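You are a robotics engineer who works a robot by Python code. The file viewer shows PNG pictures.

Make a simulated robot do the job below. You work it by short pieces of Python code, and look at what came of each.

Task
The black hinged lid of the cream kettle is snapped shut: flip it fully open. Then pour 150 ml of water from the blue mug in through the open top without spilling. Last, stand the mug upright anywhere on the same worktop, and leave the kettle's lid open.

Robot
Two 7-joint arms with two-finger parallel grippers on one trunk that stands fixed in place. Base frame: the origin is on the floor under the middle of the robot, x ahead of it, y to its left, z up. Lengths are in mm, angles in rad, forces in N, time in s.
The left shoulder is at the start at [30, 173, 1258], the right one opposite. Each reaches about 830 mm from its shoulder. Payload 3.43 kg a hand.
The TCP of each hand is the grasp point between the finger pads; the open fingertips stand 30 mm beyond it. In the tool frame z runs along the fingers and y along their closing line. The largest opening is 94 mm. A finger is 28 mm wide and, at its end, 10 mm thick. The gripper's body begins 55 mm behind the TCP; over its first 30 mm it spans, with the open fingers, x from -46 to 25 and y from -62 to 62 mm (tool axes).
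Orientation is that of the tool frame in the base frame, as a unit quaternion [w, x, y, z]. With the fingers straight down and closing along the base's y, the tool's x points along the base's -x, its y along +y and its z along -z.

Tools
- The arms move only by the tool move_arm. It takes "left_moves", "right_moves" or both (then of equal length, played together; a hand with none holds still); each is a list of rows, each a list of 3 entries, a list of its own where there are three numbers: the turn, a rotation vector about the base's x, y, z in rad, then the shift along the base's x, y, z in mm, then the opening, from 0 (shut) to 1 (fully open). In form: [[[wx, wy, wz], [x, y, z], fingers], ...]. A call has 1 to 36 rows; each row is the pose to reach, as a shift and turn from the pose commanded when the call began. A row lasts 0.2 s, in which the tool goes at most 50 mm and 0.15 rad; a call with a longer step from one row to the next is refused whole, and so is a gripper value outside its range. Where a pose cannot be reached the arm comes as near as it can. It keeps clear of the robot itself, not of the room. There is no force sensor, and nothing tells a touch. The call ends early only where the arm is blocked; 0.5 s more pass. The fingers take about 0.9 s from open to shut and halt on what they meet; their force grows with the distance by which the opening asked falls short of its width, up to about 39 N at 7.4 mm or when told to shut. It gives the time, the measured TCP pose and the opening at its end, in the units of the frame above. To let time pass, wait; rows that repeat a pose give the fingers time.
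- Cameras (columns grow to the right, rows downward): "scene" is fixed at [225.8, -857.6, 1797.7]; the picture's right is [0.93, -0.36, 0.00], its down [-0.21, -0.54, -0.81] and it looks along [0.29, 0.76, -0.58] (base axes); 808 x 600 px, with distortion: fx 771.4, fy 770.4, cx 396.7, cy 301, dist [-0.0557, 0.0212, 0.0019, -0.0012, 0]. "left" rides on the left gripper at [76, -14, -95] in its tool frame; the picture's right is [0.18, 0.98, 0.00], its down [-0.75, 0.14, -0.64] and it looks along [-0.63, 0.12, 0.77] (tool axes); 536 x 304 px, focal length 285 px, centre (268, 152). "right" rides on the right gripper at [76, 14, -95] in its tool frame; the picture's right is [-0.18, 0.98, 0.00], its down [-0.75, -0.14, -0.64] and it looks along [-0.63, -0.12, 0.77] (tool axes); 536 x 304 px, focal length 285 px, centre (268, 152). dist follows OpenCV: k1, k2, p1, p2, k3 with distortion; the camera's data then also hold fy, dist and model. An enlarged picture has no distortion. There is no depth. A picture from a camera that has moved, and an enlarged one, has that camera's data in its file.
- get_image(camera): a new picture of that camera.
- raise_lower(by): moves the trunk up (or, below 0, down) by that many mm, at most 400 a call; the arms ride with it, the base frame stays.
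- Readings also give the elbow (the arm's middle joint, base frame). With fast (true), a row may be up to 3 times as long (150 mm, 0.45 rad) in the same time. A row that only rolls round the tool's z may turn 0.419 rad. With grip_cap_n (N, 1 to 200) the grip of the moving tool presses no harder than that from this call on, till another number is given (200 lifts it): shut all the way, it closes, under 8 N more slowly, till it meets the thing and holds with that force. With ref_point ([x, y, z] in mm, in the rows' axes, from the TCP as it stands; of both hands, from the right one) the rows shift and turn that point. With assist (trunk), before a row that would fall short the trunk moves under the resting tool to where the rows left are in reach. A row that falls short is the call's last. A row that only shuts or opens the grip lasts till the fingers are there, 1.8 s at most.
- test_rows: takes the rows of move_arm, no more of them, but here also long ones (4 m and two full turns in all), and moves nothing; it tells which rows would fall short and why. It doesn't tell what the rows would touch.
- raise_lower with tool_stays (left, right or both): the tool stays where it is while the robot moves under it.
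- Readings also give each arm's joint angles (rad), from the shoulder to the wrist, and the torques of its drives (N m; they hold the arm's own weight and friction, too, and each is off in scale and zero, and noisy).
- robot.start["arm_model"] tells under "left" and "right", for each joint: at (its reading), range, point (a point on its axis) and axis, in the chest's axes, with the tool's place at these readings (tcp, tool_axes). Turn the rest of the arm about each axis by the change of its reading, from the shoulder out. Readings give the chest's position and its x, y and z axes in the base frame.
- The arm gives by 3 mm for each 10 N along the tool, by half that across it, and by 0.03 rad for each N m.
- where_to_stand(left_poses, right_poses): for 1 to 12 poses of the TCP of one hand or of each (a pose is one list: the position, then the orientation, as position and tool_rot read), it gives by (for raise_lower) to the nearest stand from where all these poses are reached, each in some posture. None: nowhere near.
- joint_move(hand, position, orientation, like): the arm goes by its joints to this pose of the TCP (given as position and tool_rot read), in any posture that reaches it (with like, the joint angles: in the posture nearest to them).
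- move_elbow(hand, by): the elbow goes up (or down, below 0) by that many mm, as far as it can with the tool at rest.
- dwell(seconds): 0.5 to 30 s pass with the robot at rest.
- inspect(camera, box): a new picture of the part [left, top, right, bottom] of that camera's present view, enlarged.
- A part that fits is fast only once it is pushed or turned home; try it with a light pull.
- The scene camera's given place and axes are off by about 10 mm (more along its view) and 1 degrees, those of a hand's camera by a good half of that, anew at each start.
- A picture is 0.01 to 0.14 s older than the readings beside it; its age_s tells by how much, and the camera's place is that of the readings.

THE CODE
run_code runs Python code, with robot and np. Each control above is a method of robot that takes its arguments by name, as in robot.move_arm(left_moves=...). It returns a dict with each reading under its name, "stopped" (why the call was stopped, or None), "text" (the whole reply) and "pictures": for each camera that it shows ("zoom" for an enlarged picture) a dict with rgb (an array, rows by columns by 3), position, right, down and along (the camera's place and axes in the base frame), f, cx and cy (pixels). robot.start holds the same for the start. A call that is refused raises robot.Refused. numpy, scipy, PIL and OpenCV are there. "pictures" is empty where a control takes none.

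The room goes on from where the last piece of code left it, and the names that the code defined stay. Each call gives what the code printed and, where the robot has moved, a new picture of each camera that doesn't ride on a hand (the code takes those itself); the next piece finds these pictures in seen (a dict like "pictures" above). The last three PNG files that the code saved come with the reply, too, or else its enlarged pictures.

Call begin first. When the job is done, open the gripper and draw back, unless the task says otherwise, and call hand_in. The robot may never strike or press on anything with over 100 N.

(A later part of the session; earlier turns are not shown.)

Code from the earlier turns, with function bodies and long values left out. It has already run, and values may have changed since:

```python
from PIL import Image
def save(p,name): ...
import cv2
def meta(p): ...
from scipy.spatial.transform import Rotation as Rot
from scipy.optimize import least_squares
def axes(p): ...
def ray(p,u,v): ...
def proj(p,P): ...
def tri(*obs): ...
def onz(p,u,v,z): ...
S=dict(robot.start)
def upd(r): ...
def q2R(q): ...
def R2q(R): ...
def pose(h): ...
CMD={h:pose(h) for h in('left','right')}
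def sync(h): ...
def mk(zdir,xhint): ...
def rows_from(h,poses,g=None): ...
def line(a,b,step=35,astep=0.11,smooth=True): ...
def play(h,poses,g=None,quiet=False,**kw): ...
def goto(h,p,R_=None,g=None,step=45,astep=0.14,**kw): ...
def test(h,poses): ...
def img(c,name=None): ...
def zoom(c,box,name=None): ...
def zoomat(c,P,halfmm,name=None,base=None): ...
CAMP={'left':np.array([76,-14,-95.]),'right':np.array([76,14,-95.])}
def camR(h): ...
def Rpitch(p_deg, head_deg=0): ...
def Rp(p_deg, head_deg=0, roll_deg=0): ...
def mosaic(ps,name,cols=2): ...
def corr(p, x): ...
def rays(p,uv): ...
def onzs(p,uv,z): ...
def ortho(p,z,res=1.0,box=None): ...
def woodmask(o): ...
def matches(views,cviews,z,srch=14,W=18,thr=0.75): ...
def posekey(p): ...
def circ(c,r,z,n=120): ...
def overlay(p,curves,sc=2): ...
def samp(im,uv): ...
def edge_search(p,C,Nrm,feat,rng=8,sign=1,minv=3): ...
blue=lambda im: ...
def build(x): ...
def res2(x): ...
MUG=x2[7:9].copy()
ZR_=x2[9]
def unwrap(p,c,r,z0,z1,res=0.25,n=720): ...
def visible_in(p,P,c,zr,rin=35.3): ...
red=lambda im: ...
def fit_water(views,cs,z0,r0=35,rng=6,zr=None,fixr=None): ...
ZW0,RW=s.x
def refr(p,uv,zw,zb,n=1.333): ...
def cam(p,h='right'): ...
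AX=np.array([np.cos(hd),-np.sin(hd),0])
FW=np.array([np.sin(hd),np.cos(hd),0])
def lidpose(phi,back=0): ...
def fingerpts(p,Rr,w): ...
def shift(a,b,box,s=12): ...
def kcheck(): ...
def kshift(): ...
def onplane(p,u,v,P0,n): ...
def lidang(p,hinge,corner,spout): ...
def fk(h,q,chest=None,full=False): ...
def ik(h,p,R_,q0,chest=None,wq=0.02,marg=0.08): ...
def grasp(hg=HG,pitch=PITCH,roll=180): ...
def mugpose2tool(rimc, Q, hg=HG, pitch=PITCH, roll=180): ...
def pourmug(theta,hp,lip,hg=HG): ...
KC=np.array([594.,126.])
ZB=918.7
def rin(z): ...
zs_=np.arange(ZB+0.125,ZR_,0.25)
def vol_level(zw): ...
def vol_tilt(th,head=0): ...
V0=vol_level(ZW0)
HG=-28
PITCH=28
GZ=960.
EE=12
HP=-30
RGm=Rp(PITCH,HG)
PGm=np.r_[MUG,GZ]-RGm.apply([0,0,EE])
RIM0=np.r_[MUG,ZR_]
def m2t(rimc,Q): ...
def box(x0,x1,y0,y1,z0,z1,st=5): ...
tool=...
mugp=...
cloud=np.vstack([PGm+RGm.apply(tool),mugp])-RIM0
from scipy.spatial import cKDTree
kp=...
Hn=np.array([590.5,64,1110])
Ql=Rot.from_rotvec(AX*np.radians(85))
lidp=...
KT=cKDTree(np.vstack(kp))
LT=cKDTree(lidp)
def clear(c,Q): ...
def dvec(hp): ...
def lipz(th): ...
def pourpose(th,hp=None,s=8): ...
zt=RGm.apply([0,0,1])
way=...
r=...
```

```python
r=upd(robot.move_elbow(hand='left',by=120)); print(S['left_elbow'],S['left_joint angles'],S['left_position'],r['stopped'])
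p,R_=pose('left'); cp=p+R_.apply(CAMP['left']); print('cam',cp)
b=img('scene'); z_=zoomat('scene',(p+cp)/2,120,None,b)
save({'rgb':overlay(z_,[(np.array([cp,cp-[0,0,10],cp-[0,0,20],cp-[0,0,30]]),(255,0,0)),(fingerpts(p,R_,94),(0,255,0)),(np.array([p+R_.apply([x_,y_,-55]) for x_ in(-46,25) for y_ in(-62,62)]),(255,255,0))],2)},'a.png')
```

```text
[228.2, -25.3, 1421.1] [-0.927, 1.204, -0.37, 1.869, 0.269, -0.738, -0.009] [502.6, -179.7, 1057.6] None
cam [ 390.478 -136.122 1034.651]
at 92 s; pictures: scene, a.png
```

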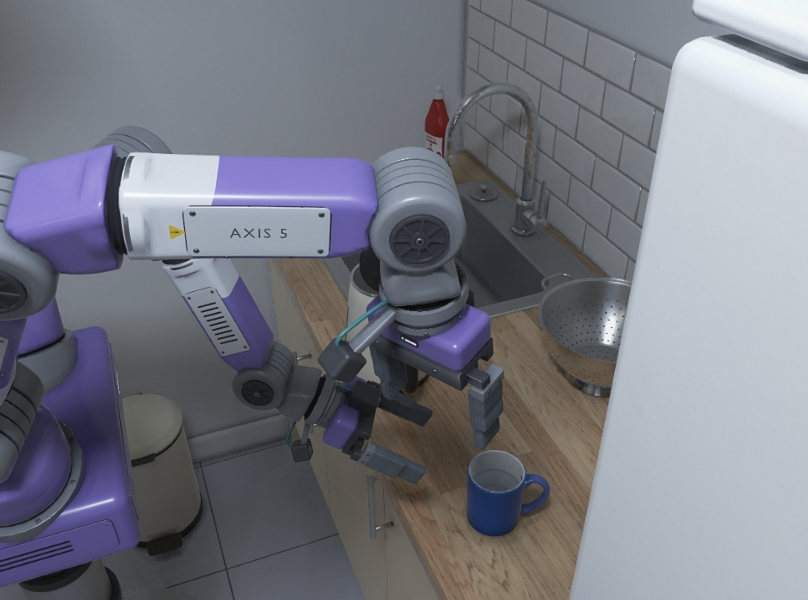

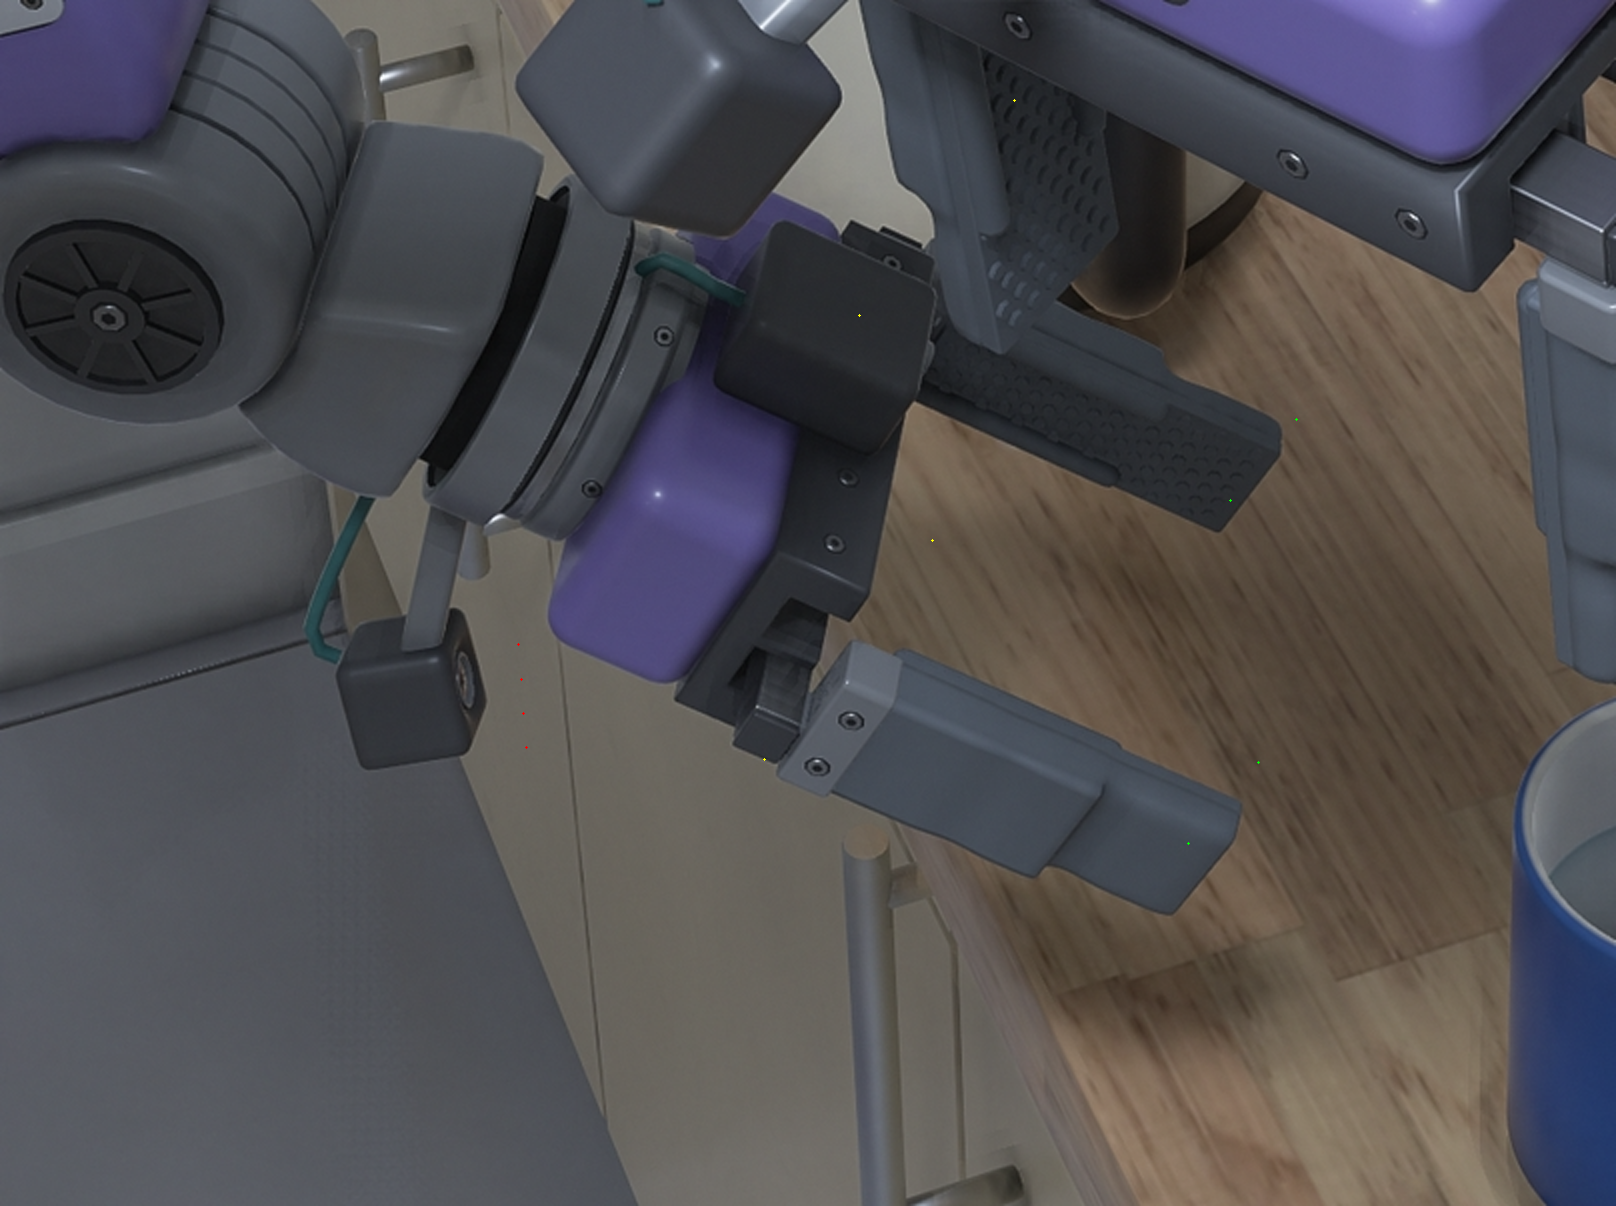

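```python
goto('left',PGm-65*zt,RGm,step=30)
a1=img('left'); r1=cam(img('right'))
goto('left',PGm-25*zt,RGm,step=15)
a2=img('left'); b=img('right'); r2=cam(zoomat('right',[600,-232,980],85,None,b))
mosaic([a1,a2,b,r2],'a.png'); zoom('scene',[380,400,580,560],'b.png')
```

```text
left at [ 553.9 -208.5  995.8] err [-0.121 -1.626 -0.349] rot err [ 0.001 -0.006  0.002] w 93.9 q [-0.829, 1.438, -0.363, 1.527, 0.269, -0.644, -0.019] elbow [257.5, -39.8, 1346.7] t 93.6
left at [ 585.8 -224.5  976.3] err [ 0.595 -1.046 -1.07 ] rot err [ 0.002 -0.006  0.   ] w 93.9 q [-0.782, 1.548, -0.375, 1.304, 0.288, -0.541, -0.044] elbow [269.7, -41.6, 1310.1] t 94.8
at 95 s; pictures: scene, a.png, b.png
```

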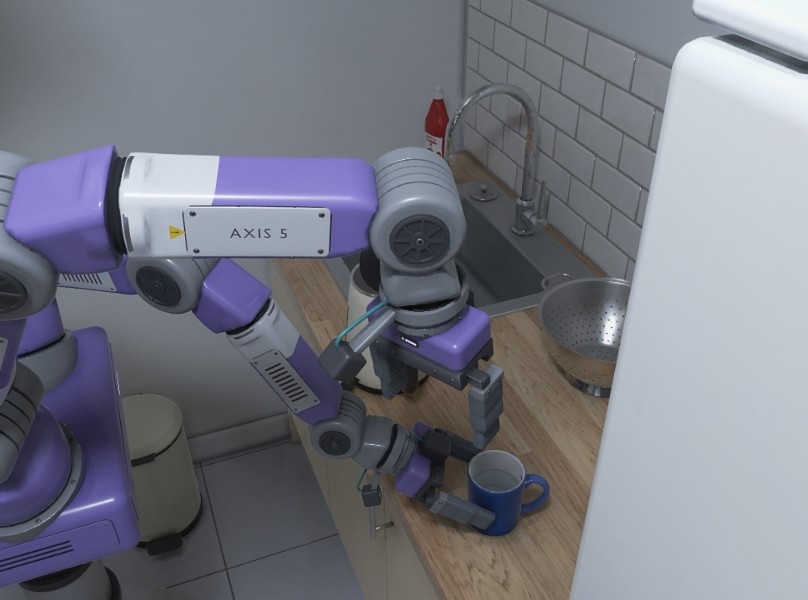

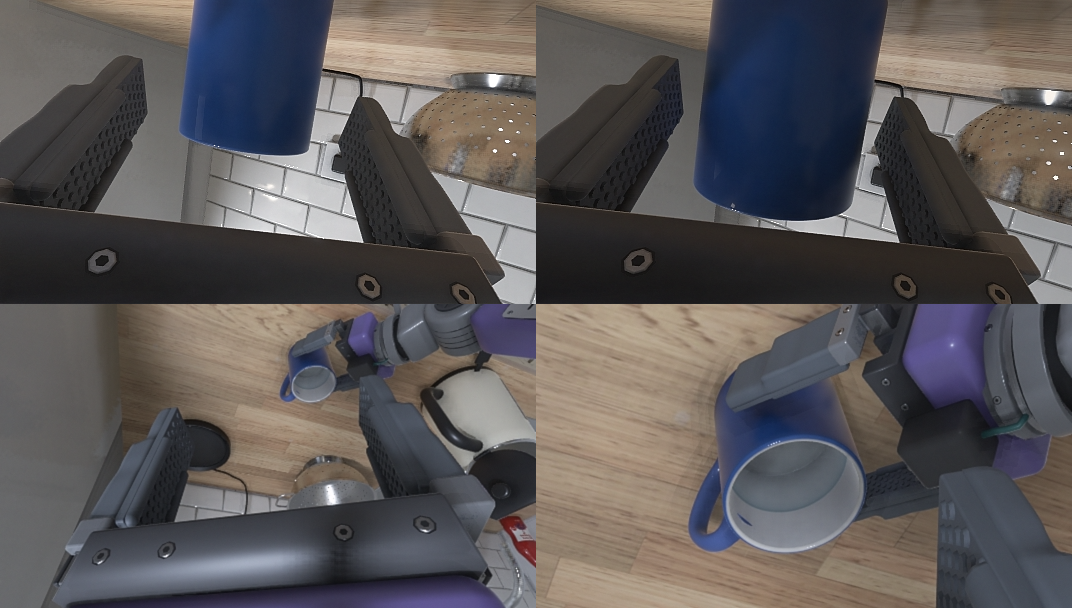

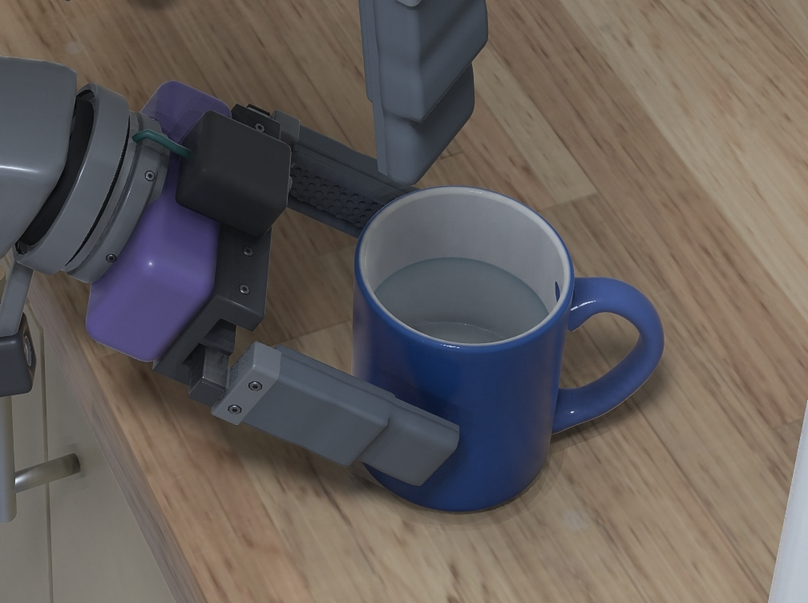

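```python
goto('left',PGm+[0,0.6,0.8],RGm,step=12)
b=img('right'); r2=cam(zoomat('right',[600,-232,980],70,None,b)); a1=img('left')
play('left',[CMD['left']]*4,g=[0.93,0.88,0.84,0.80])
play('left',[CMD['left']]*2,g=0.0)
b=img('right'); r3=cam(zoomat('right',[600,-232,980],70,None,b)); a2=img('left')
GRASP=pose('left'); GRASPCMD=CMD['left']
cv_=[(circ(MUG,38.15,ZR_,40),(255,0,0))]
mosaic([overlay(r2,cv_,1),a1,overlay(r3,cv_,1),a2],'a.png'); zoom('scene',[380,400,580,560],'b.png')
```

```text
left at [ 604.7 -234.4  967. ] err [ 0.005 -1.183  0.566] rot err [ 0.004 -0.006  0.002] w 93.9 q [-0.754, 1.623, -0.391, 1.145, 0.314, -0.461, -0.066] elbow [273.6, -38.7, 1282.1] t 95.9
left at [ 604.3 -234.9  966.8] err [-0.395 -1.683  0.366] rot err [ 0.002 -0.006  0.   ] w 81.0 q [-0.756, 1.625, -0.391, 1.143, 0.316, -0.461, -0.066] elbow [273.8, -41.2, 1282.2] t 97.6
left at [ 604.3 -234.9  966.8] err [-0.395 -1.683  0.366] rot err [ 0.002 -0.006  0.   ] w 80.9 q [-0.756, 1.625, -0.391, 1.143, 0.316, -0.461, -0.066] elbow [273.8, -41.2, 1282.2] t 98.4
at 98 s; pictures: scene, a.png, b.png
```

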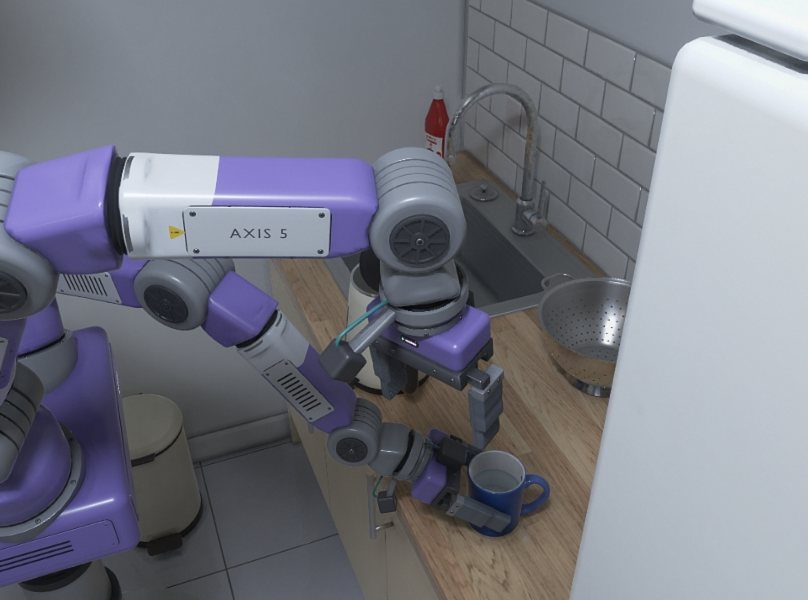

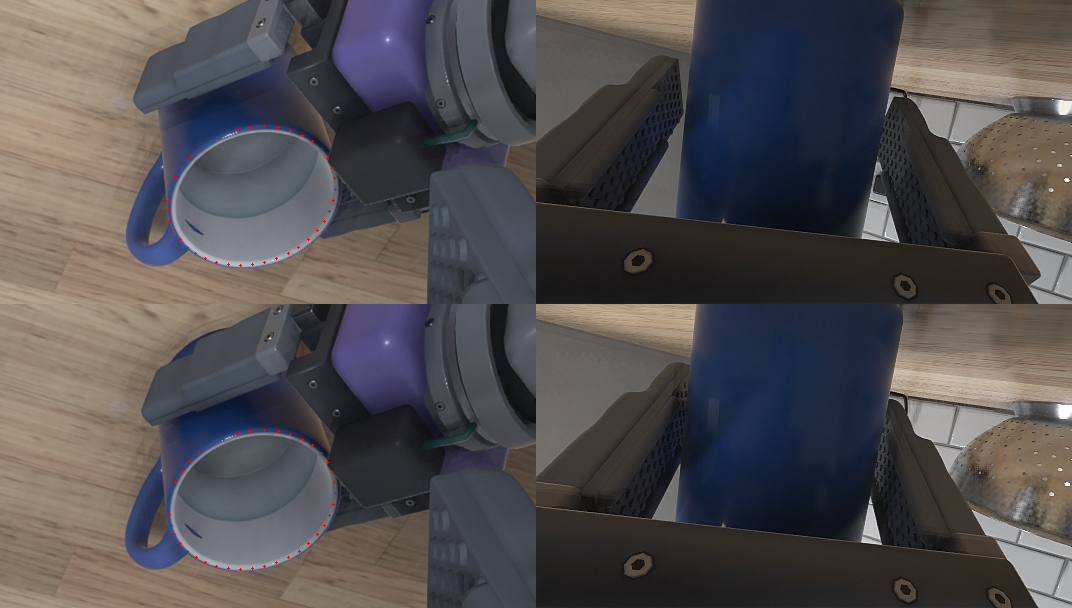

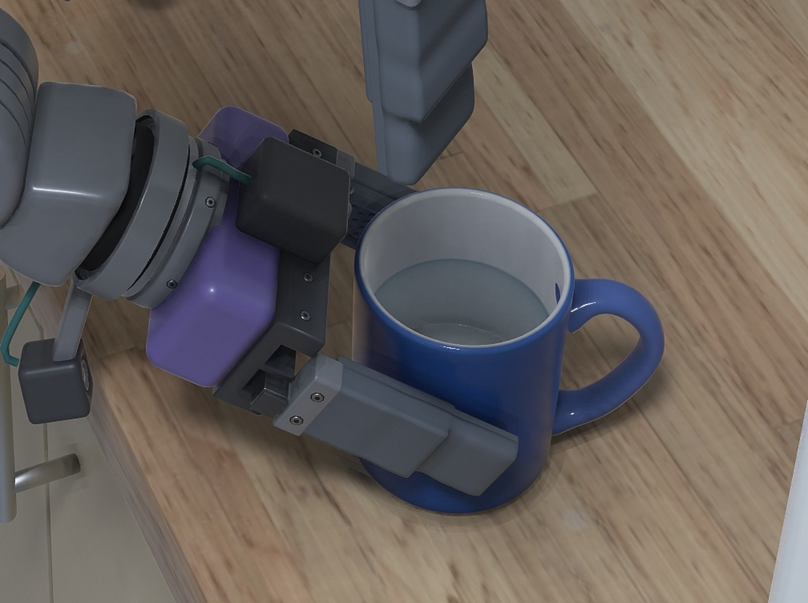

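```python
Lh0=img('left')
goto('left',GRASPCMD[0]+[0,0,60],RGm,step=15)
Lh1=img('left')
# mug in tool frame (from the grasp readings)
RIMg=np.r_[MUG+[-0.3,-0.5],ZR_]
T_rim=GRASP[1].inv().apply(RIMg-GRASP[0]); T_ax=GRASP[1].inv().apply([0,0,1]); print(T_rim,T_ax)
def mugnow():
    p,R_=pose('left'); return p+R_.apply(T_rim),R_.apply(T_ax)
def circ3(c,ax,r,n=60):
    e1=np.cross(ax,[0.3,0.9,0.1]); e1/=np.linalg.norm(e1); e2=np.cross(ax,e1); t=np.linspace(0,2*np.pi,n,endpoint=False)
    return c+r*(np.cos(t)[:,None]*e1+np.sin(t)[:,None]*e2)
c,ax=mugnow(); r3=cam(zoomat('right',c-[0,0,15],60))
im=np.dstack([np.asarray(Lh0['rgb'])[...,2],np.asarray(Lh1['rgb'])[...,2],np.asarray(Lh1['rgb'])[...,2]])
mosaic([overlay(r3,[(circ3(c,ax,38.15),(255,0,0)),(circ3(c-ax*34.3,ax,35.1),(255,255,0))],1),im,Lh0,Lh1],'a.png')
```

```text
left at [ 605.2 -232.9 1025.8] err [ 0.505  0.317 -0.634] rot err [ 0.004 -0.004  0.002] w 80.9 q [-0.801, 1.47, -0.394, 1.265, 0.311, -0.419, -0.077] elbow [265.2, -35.3, 1338.5] t 100.3
[-40.207   0.741  -9.383] [-0.885  0.005 -0.465]
at 100 s; pictures: scene, a.png
```

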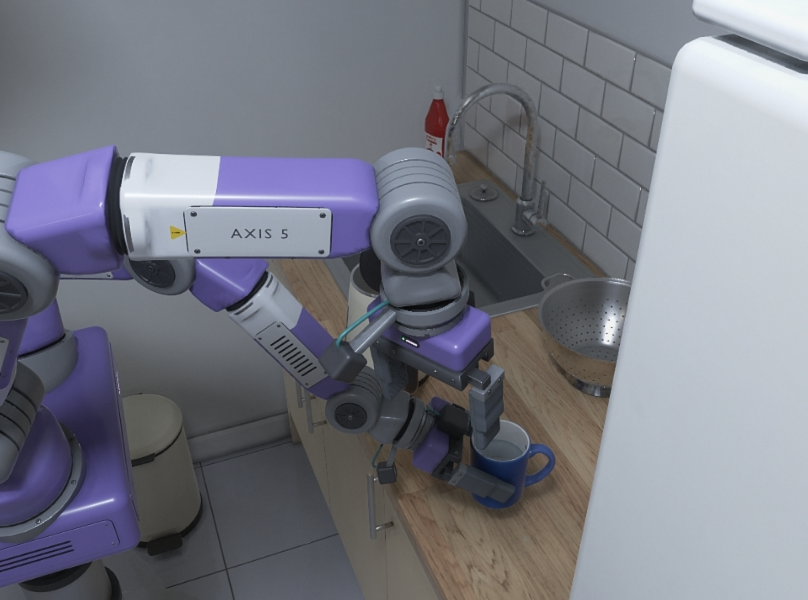

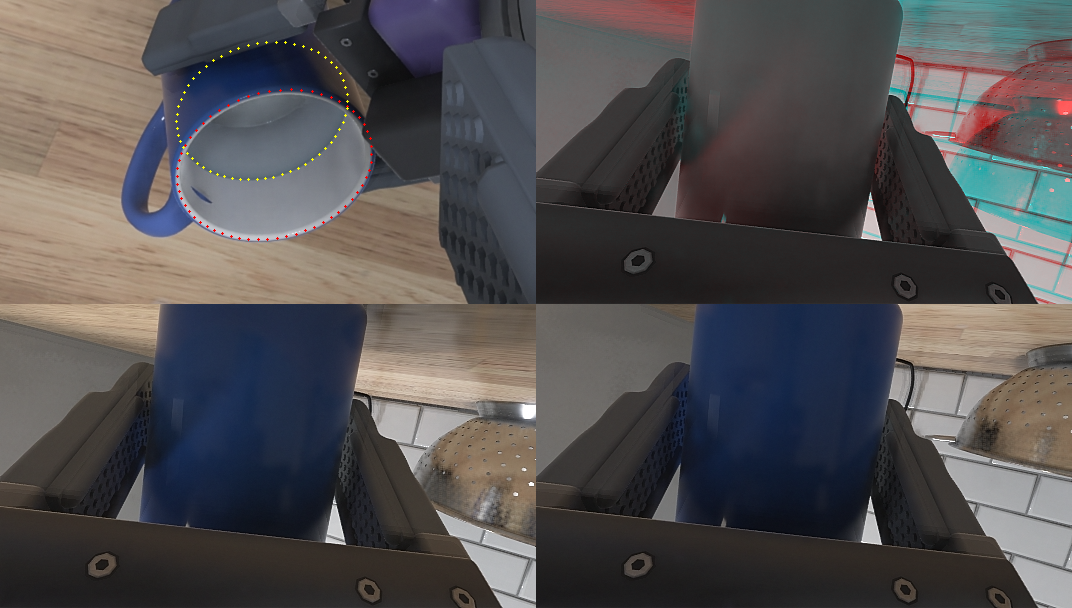

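```python
PGm=GRASPCMD[0]+[-0.4,-1.0,0.3]; RIM0=RIMg.copy()
ok=goto('left',[585,-170,1200],RGm,step=25) and goto('left',[570,-70,1325],RGm,step=25) and goto('left',[600,200,1325],RGm,step=25)
print(ok, pourpose(0)[0]); img('left','a.png')
```

```text
left at [ 584.2 -171.5 1200.2] err [-0.8 -1.5  0.2] rot err [ 0.004 -0.004  0.002] w 80.9 q [-0.874, 0.948, -0.422, 1.649, 0.208, -0.295, -0.117] elbow [220.2, 33.4, 1479.1] t 103.1
left at [ 569.8  -70.6 1324.1] err [-0.2 -0.6 -0.9] rot err [ 0.004 -0.004  0.002] w 80.9 q [-0.834, 0.529, -0.442, 1.796, 0.079, -0.073, -0.194] elbow [168.5, 140.0, 1545.1] t 105.4
left at [ 601.   200.2 1325.9] err [1.  0.2 0.9] rot err [ 0.006 -0.003 -0.   ] w 80.9 q [0.855, 0.461, 0.977, 1.74, -0.264, 0.215, -0.559] elbow [159.8, 365.3, 1487.8] t 109.3
True [ 607.728  171.238 1187.976]
at 109 s; pictures: scene, a.png
```

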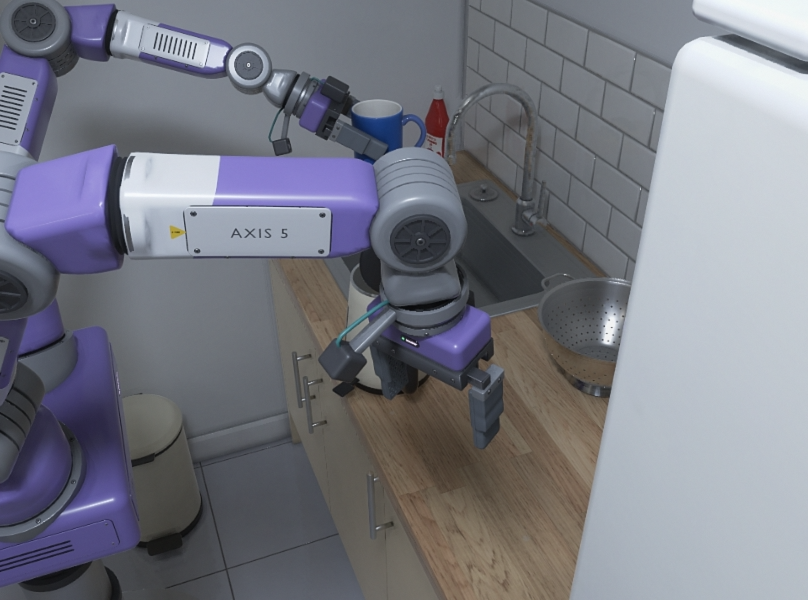

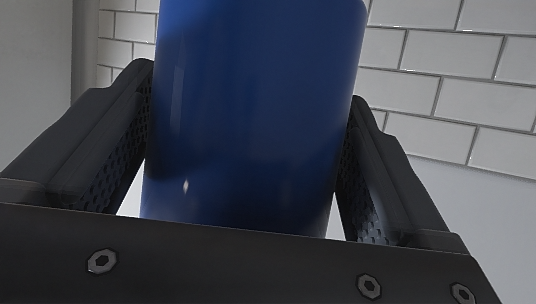

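```python
goto('left',*pourpose(0),step=22)
PW=(np.array([480,55,1330.]),Rp(78,32))
toolR=tool*[1,-1,1]
RT=cKDTree(PW[0]+PW[1].apply(np.vstack([toolR,box(-14,14,-60,60,-55,30)])))
for th in(0,20,44,60,75):
    p,R_=pourpose(th); print(th,p,'hand gap',RT.query(p+R_.apply(tool))[0].min())
test('left',[pourpose(t) for t in range(5,80,5)])
goto('right',[450,-150,1360],Rp(78,32)); goto('right',*PW)
b=img('right','a.png'); c,ax=mugnow(); r3=cam(zoomat('right',[600,140,1180],100,None,b))
save({'rgb':overlay(r3,[(circ3(c,ax,38.15),(255,0,0)),(circ3(c-ax*34.3,ax,35.1),(255,255,0)),(circ(KC,56,1108),(0,255,0))],2)},'b.png')
```

```text
left at [ 607.4  170.7 1188.5] err [-0.328 -0.538  0.524] rot err [ 0.004 -0.006  0.008] w 80.9 q [0.73, 0.698, 0.752, 1.859, -0.363, -0.11, -0.632] elbow [215.8, 377.4, 1428.1] t 111.8
0 [ 607.728  171.238 1187.976] hand gap 64.71105546724192
20 [ 613.425  181.107 1191.4  ] hand gap 42.62805572074508
44 [ 616.291  186.07  1185.635] hand gap 54.552011435988284
60 [ 615.548  184.784 1182.933] hand gap 52.202041440944726
75 [ 612.96   180.301 1186.886] hand gap 42.42330613258545
every row is in reach
right at [ 452.7 -150.1 1361.8] err [ 2.7 -0.1  1.8] rot err [ 0.001  0.006 -0.006] w 93.7 q [0.047, 0.22, 0.379, 1.559, -0.372, 1.302, -0.18] elbow [132.9, -268.7, 1548.0] t 114.1
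right at [ 481.5   54.5 1332.9] err [ 1.5 -0.5  2.9] rot err [ 0.001  0.006 -0.006] w 93.7 q [-0.363, 0.627, 0.398, 1.288, -0.539, 1.321, 0.258] elbow [228.1, -172.3, 1517.0] t 116.1
at 116 s; pictures: scene, a.png, b.png
```

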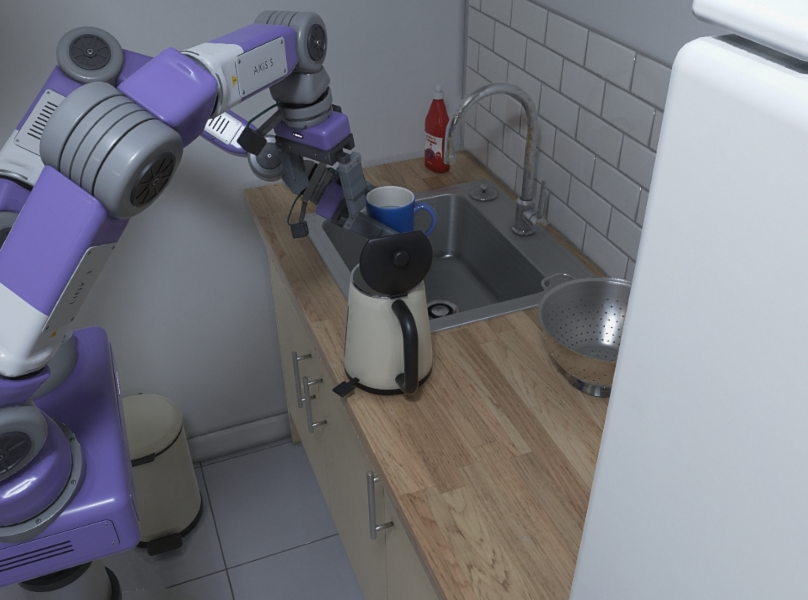

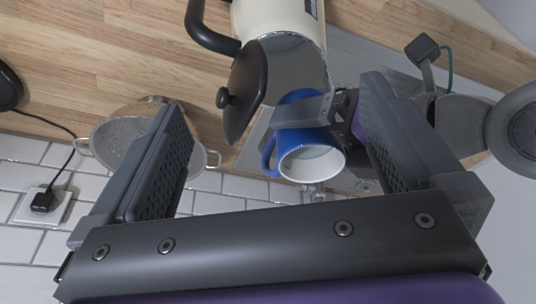

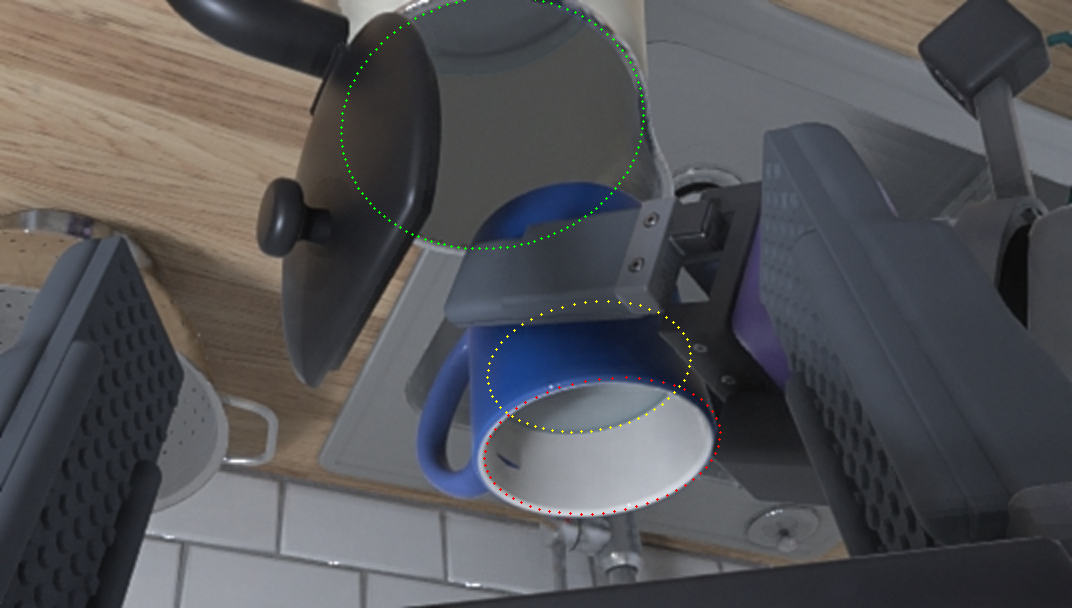

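```python
TH=0
def tilt(to,rate=10,hold=0,quiet=False):
    global TH
    n=max(2,int(np.ceil(abs(to-TH)/(rate*0.2)))); ts=np.arange(1,n+1)/n
    # gentle ends
    w=np.minimum(1,np.minimum(np.arange(1,n+1),np.arange(n,0,-1))/2.5); ts=np.cumsum(w)/w.sum()
    ok=play('left',[pourpose(TH+(to-TH)*t) for t in ts]+[pourpose(to)]*hold,quiet=quiet); TH=to
    c,ax=mugnow(); d=-np.array([0,0,1])+ax*ax[2]; d/=np.linalg.norm(d)+1e-9
    print('  tilt',round(np.degrees(np.arccos(ax[2])),2),'lip',c+38*d,'t',S['clock']); return ok
PB=[215,20,375,190]
tilt(38,12)
c,ax=mugnow(); z_=cam(zoom('right',PB)); 
save({'rgb':overlay(z_,[(circ3(c,ax,38.15),(255,0,0)),(circ(KC,56,1108),(0,255,0))],2)},'a.png'); zoom('scene',[320,160,460,320],'b.png'); img('left','c.png')
```

```text
left at [ 615.4  185.  1189.1] err [-0.616 -0.594 -0.781] rot err [-0.005 -0.007 -0.   ] w 80.9 q [0.276, 0.588, 0.201, 1.976, -0.206, -0.555, -1.094] elbow [230.4, 303.8, 1473.7] t 119.7
  tilt 37.69 lip [ 597.251  133.088 1197.874] t 119.7
at 120 s; pictures: scene, a.png, b.png, c.png
```

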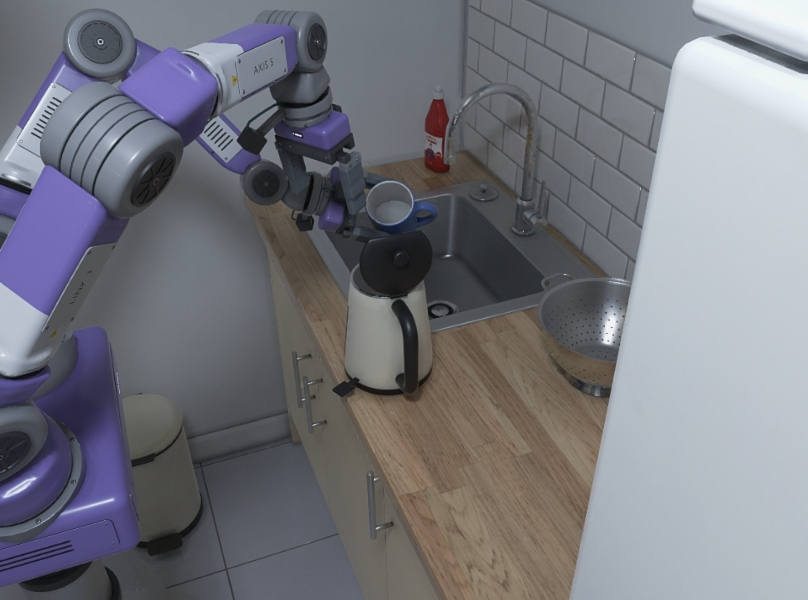

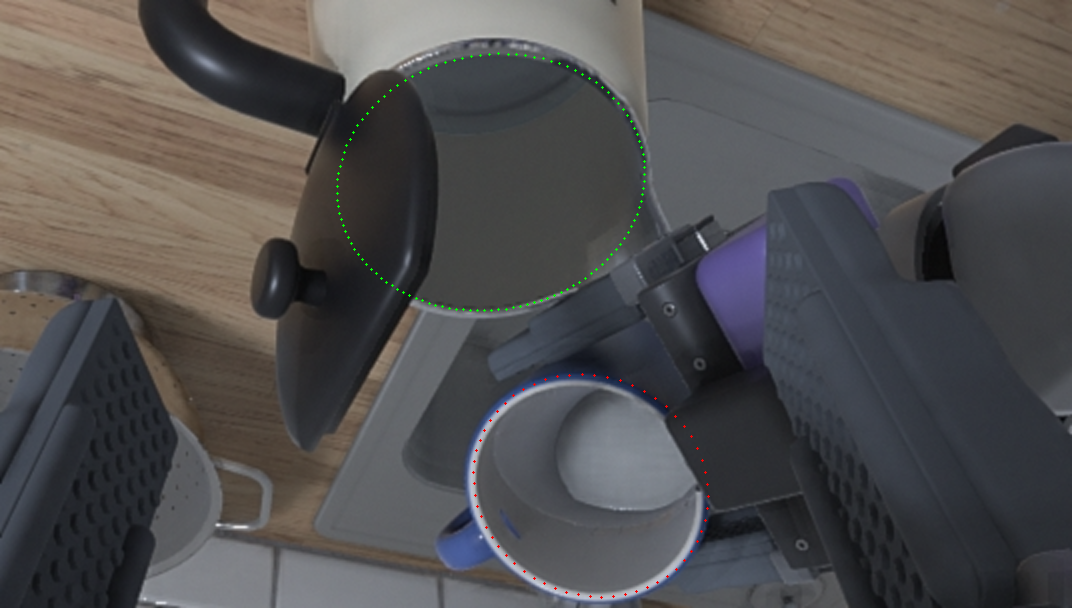

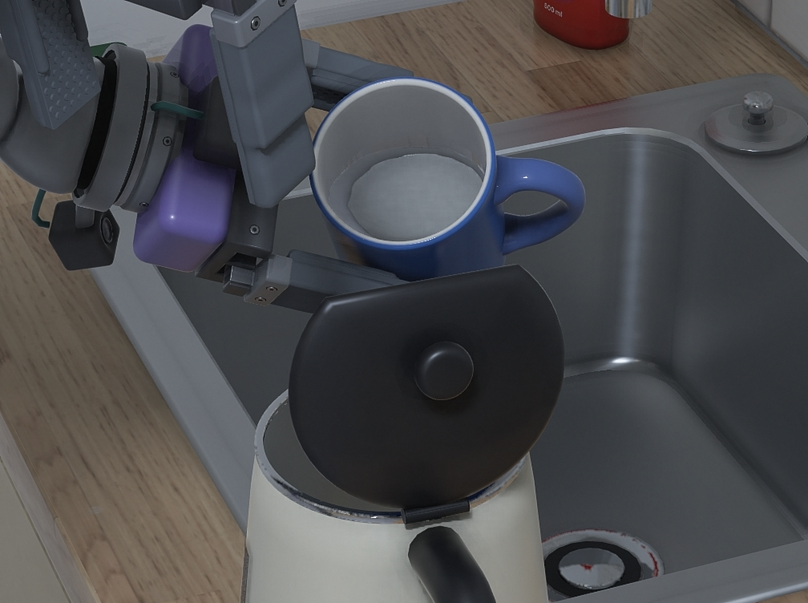

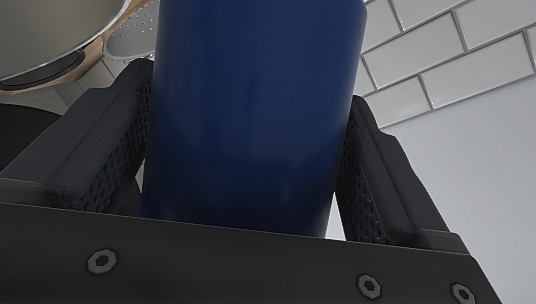

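```python
tilt(56,6,quiet=True); f1=zoom('right',PB)
tilt(66,5,quiet=True); f2=zoom('right',PB); f2l=img('left')
f3=zoom('right',PB); print(upd(robot.dwell(seconds=0.5))['clock']); f4=zoom('right',PB)
tilt(52,14,quiet=True); f5=zoom('right',PB)
mosaic([f1,f2,f2l,f3,f4,f5],'a.png')
```

```text
tilt 55.66 lip [ 597.853  132.407 1174.783] t 123.7
  tilt 65.87 lip [ 596.915  133.518 1165.605] t 126.8
129.3
  tilt 52.07 lip [ 597.4    134.96  1178.837] t 131.6
at 132 s; pictures: scene, a.png
```

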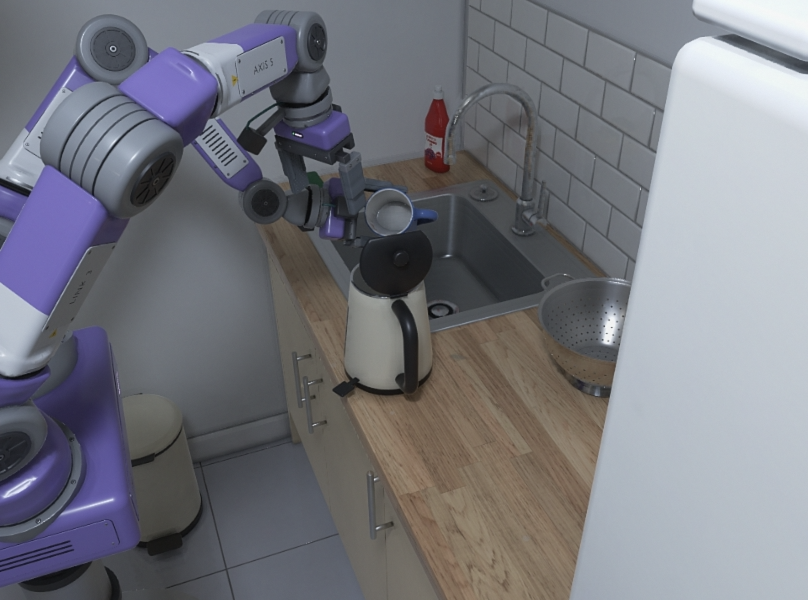

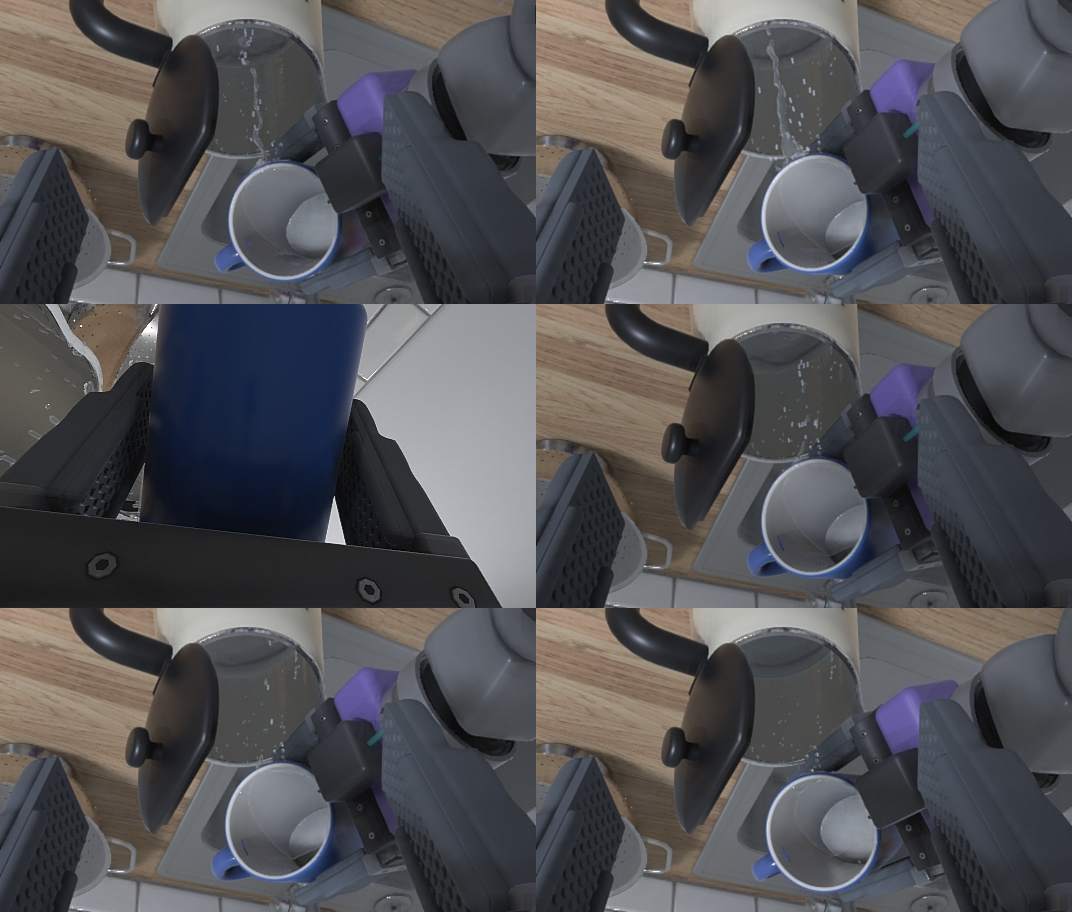

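```python
z1=zoom('right',[240,30,350,130]); z2=zoom('right',[260,110,350,185]); l1=img('left'); l2=zoom('left',[0,0,200,200]); mosaic([z1,z2,l1,l2],'a.png')
zoom('scene',[320,260,460,420],'b.png')
Image.fromarray(np.vstack([cv2.resize(np.asarray(f['rgb']).astype('uint8')[0:220,150:400],None,fx=3,fy=3,interpolation=cv2.INTER_CUBIC) for f in(f2,f3)])).save('c.png')
```

```text
at 132 s; pictures: a.png, b.png, c.png
```

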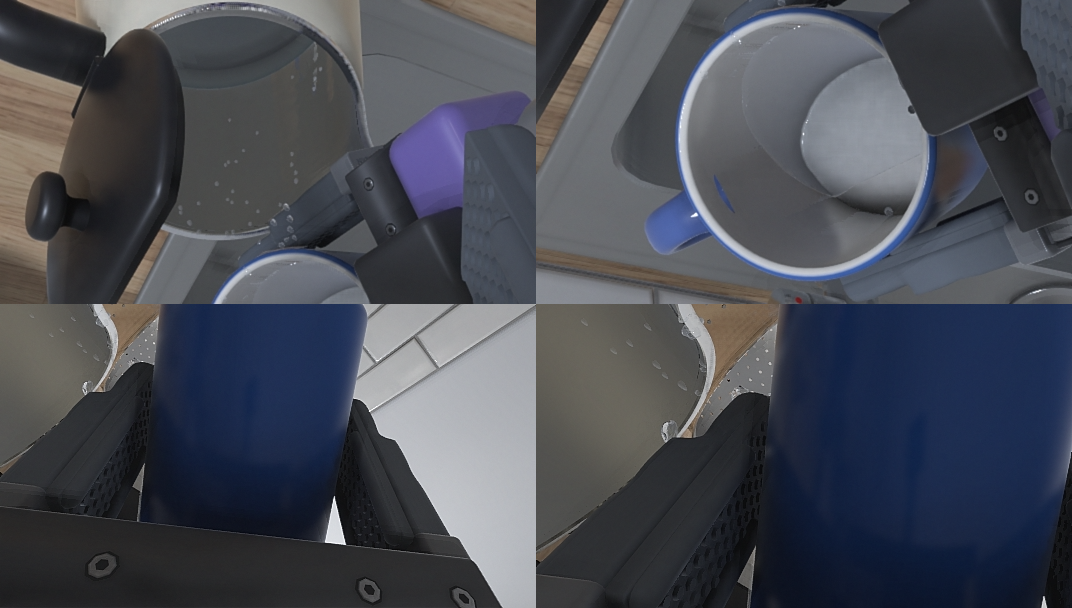

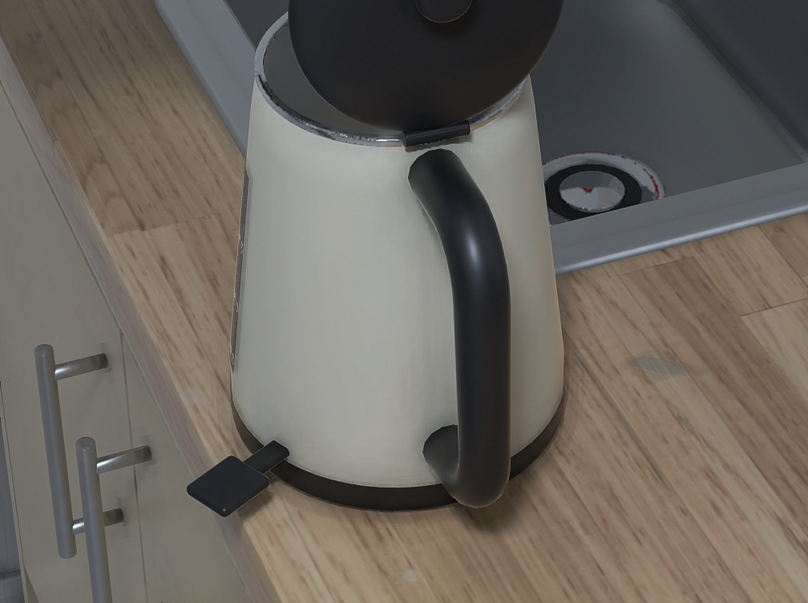

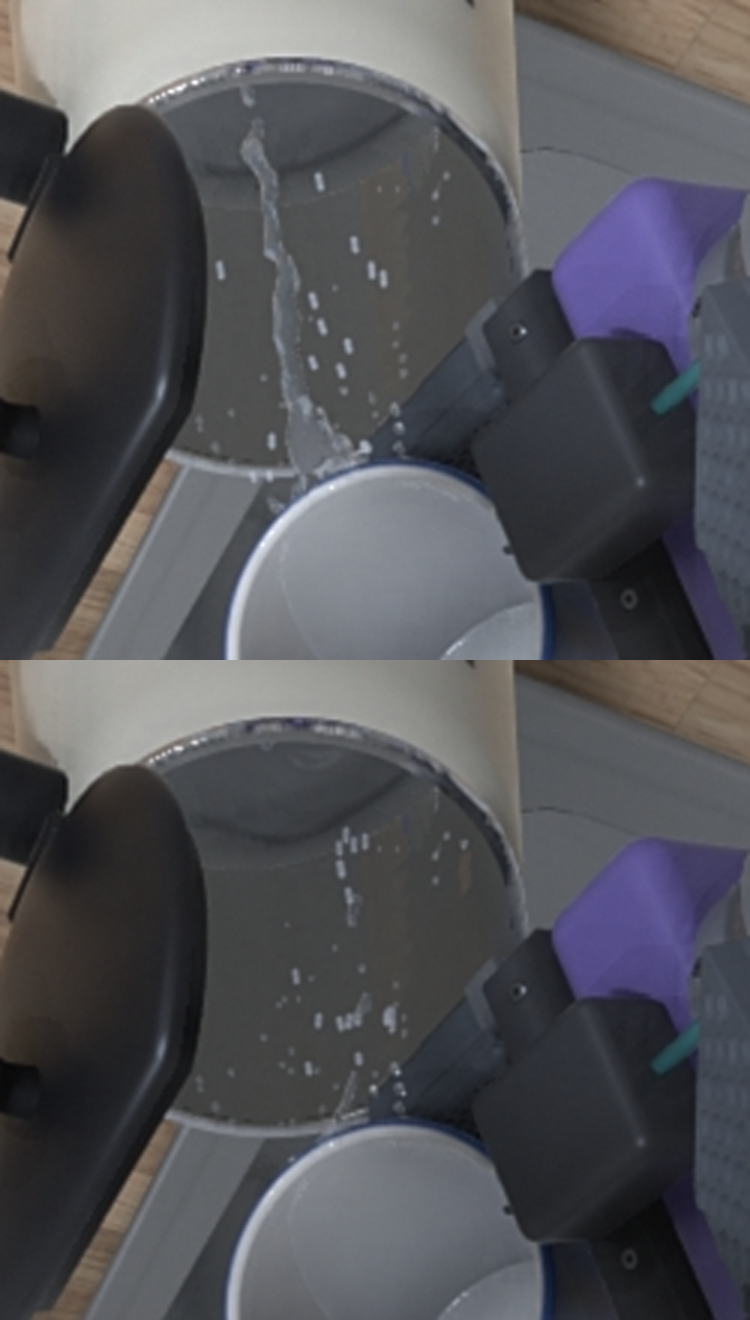

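```python
tilt(0,14)
upd(robot.dwell(seconds=2))
PM=(np.array([555,135,1345.]),Rp(86,30))
test('right',[PM]); 
print(ik('right',*PM,S['right_joint angles']))
c,ax=mugnow(); z_=cam(zoomat('right',c,50)); save({'rgb':overlay(z_,[(circ3(c,ax,38.15),(255,0,0))],2)},'a.png')
```

```text
left at [ 608.  170. 1188.] err [ 0.272 -1.238  0.024] rot err [ 0.004 -0.008 -0.001] w 81.2 q [0.735, 0.698, 0.754, 1.857, -0.445, -0.101, -0.557] elbow [216.2, 376.0, 1427.7] t 136.4
  tilt 0.17 lip [ 599.736  131.426 1227.846] t 136.4
right hand would fall short: row 1 (row 1: the arm is stretched; short by 35.0 mm and 0.052 rad; no clear posture reaches the last pose from here; it does with the tool turned by [0.262, -0.454, 0.0] rad about the base axes; with assist the robot looks for a place from which the rows are in reach)
(array([-0.605,  1.197,  0.355,  0.228, -0.636,  1.779,  0.081]), np.float64(2.6762143105315466))
at 138 s; pictures: scene, a.png
```

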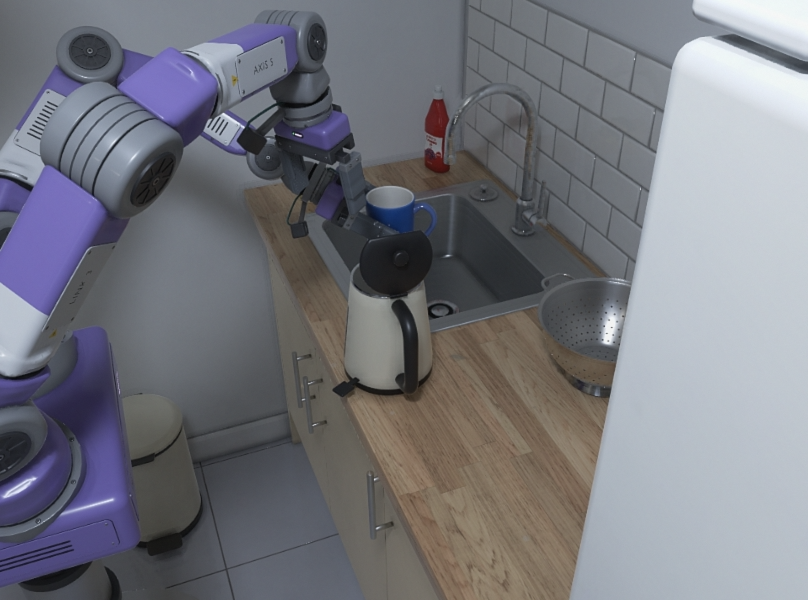

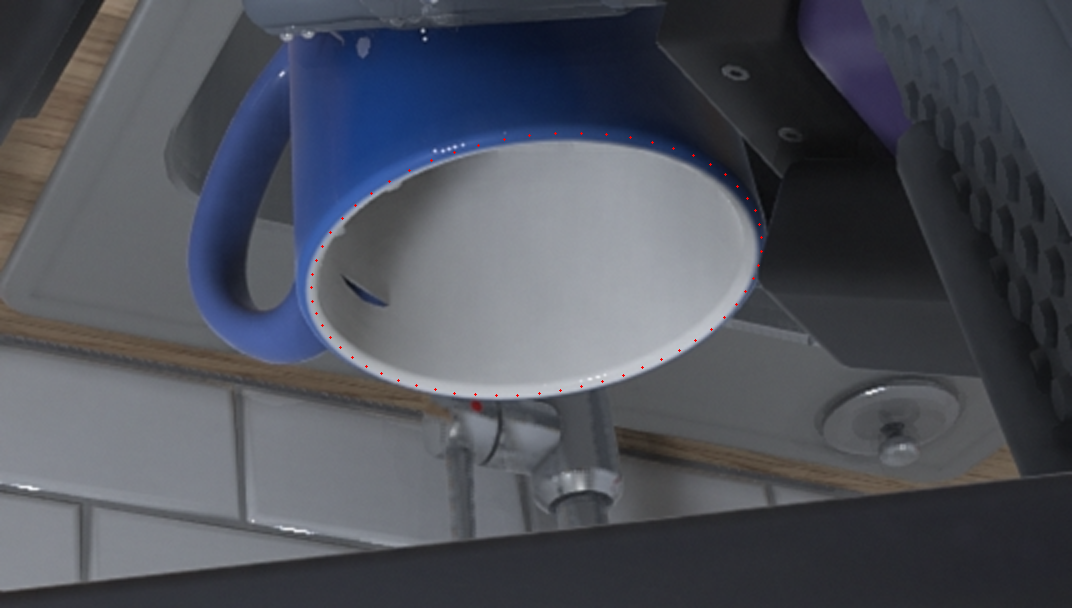

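```python
tilt(22,12); upd(robot.dwell(seconds=2))
def refine_rim(p,c,ax):
    for rng_ in(9,4):
        C=circ3(c,ax,38.15,90); Nn=(C-c)/38.15; e,i=edge_search(p,C,Nn,blue,rng_,1,4)
        def rs(y):
            cc=c+y; o=np.array(p['position']); d=rays(p,e); P=o+d*(((cc-o)@ax)/(d@ax))[:,None]
            return np.r_[(np.linalg.norm(P-cc,axis=1)-38.15)/0.2,y/3]
        s=least_squares(rs,np.zeros(3),loss='cauchy'); c=c+s.x
    return c
# volume under a horizontal plane, for the mug at (c,ax)
def frame(ax):
    d=-np.array([0,0,1.])+ax*ax[2]
    if np.linalg.norm(d)<1e-6: d=np.cross(ax,[0,1,0])
    d/=np.linalg.norm(d); return d,np.cross(ax,d)
def vol_plane(c,ax,zw):
    d,_=frame(ax); r=rin(zs_); zc=c[2]-(ZR_-zs_)*ax[2]; u=np.clip((zc-zw)/(-d[2])/r,-1,1)
    return float(np.sum(r*r*(np.arccos(u)-u*np.sqrt(1-u*u)))*0.25/1000)
from scipy.optimize import brentq
def waterline(c,ax,V,n=160):
    zw=brentq(lambda z:vol_plane(c,ax,z)-V,c[2]-130,c[2]+30); d,e=frame(ax); P=[]
    for t in np.linspace(0,2*np.pi,n,endpoint=False):
        u=np.cos(t)*d+np.sin(t)*e; r0=rin(ZR_)
        s=(c[2]+r0*u[2]-zw)/(ax[2]+0.0185*u[2])
        if 0<=s<=ZR_-ZB: P.append(c-ax*s+(r0-0.0185*s)*u)
    cb=c-ax*(ZR_-ZB); xb=(zw-cb[2])/d[2]
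    if abs(xb)<34: P+= [cb+xb*d+w*e for w in np.linspace(-1,1,15)*np.sqrt(34**2-xb**2)]
    return np.array(P),zw
c,ax=mugnow(); W1=cam(zoomat('right',c-ax*10,45)); W1c=refine_rim(W1,c,ax); W1a=ax; print(W1c-c)
W2=zoomat('scene',c,50)
def stretch(im,lo=70,hi=200): return np.clip((np.asarray(im).astype(float)-lo)*255/(hi-lo),0,255).astype('uint8')
Ws=dict(W1,rgb=stretch(W1['rgb']))
mosaic([overlay(Ws,[],2),overlay(Ws,[(circ3(W1c,ax,38.15),(255,0,0))]+[(waterline(W1c,ax,V,80)[0],col) for V,col in((70,(0,255,0)),(90,(255,255,0)))],2)],'a.png',1); save(W2,'b.png')
```

```text
left at [ 614.3  180.6 1191. ] err [ 0.461 -1.224 -0.407] rot err [-0.001 -0.003  0.003] w 81.2 q [0.419, 0.581, 0.36, 1.92, -0.349, -0.347, -0.787] elbow [219.9, 328.8, 1470.4] t 140.7
  tilt 21.76 lip [ 598.876  132.307 1214.219] t 140.7
[1.133 0.032 1.184]
at 143 s; pictures: scene, a.png, b.png
```

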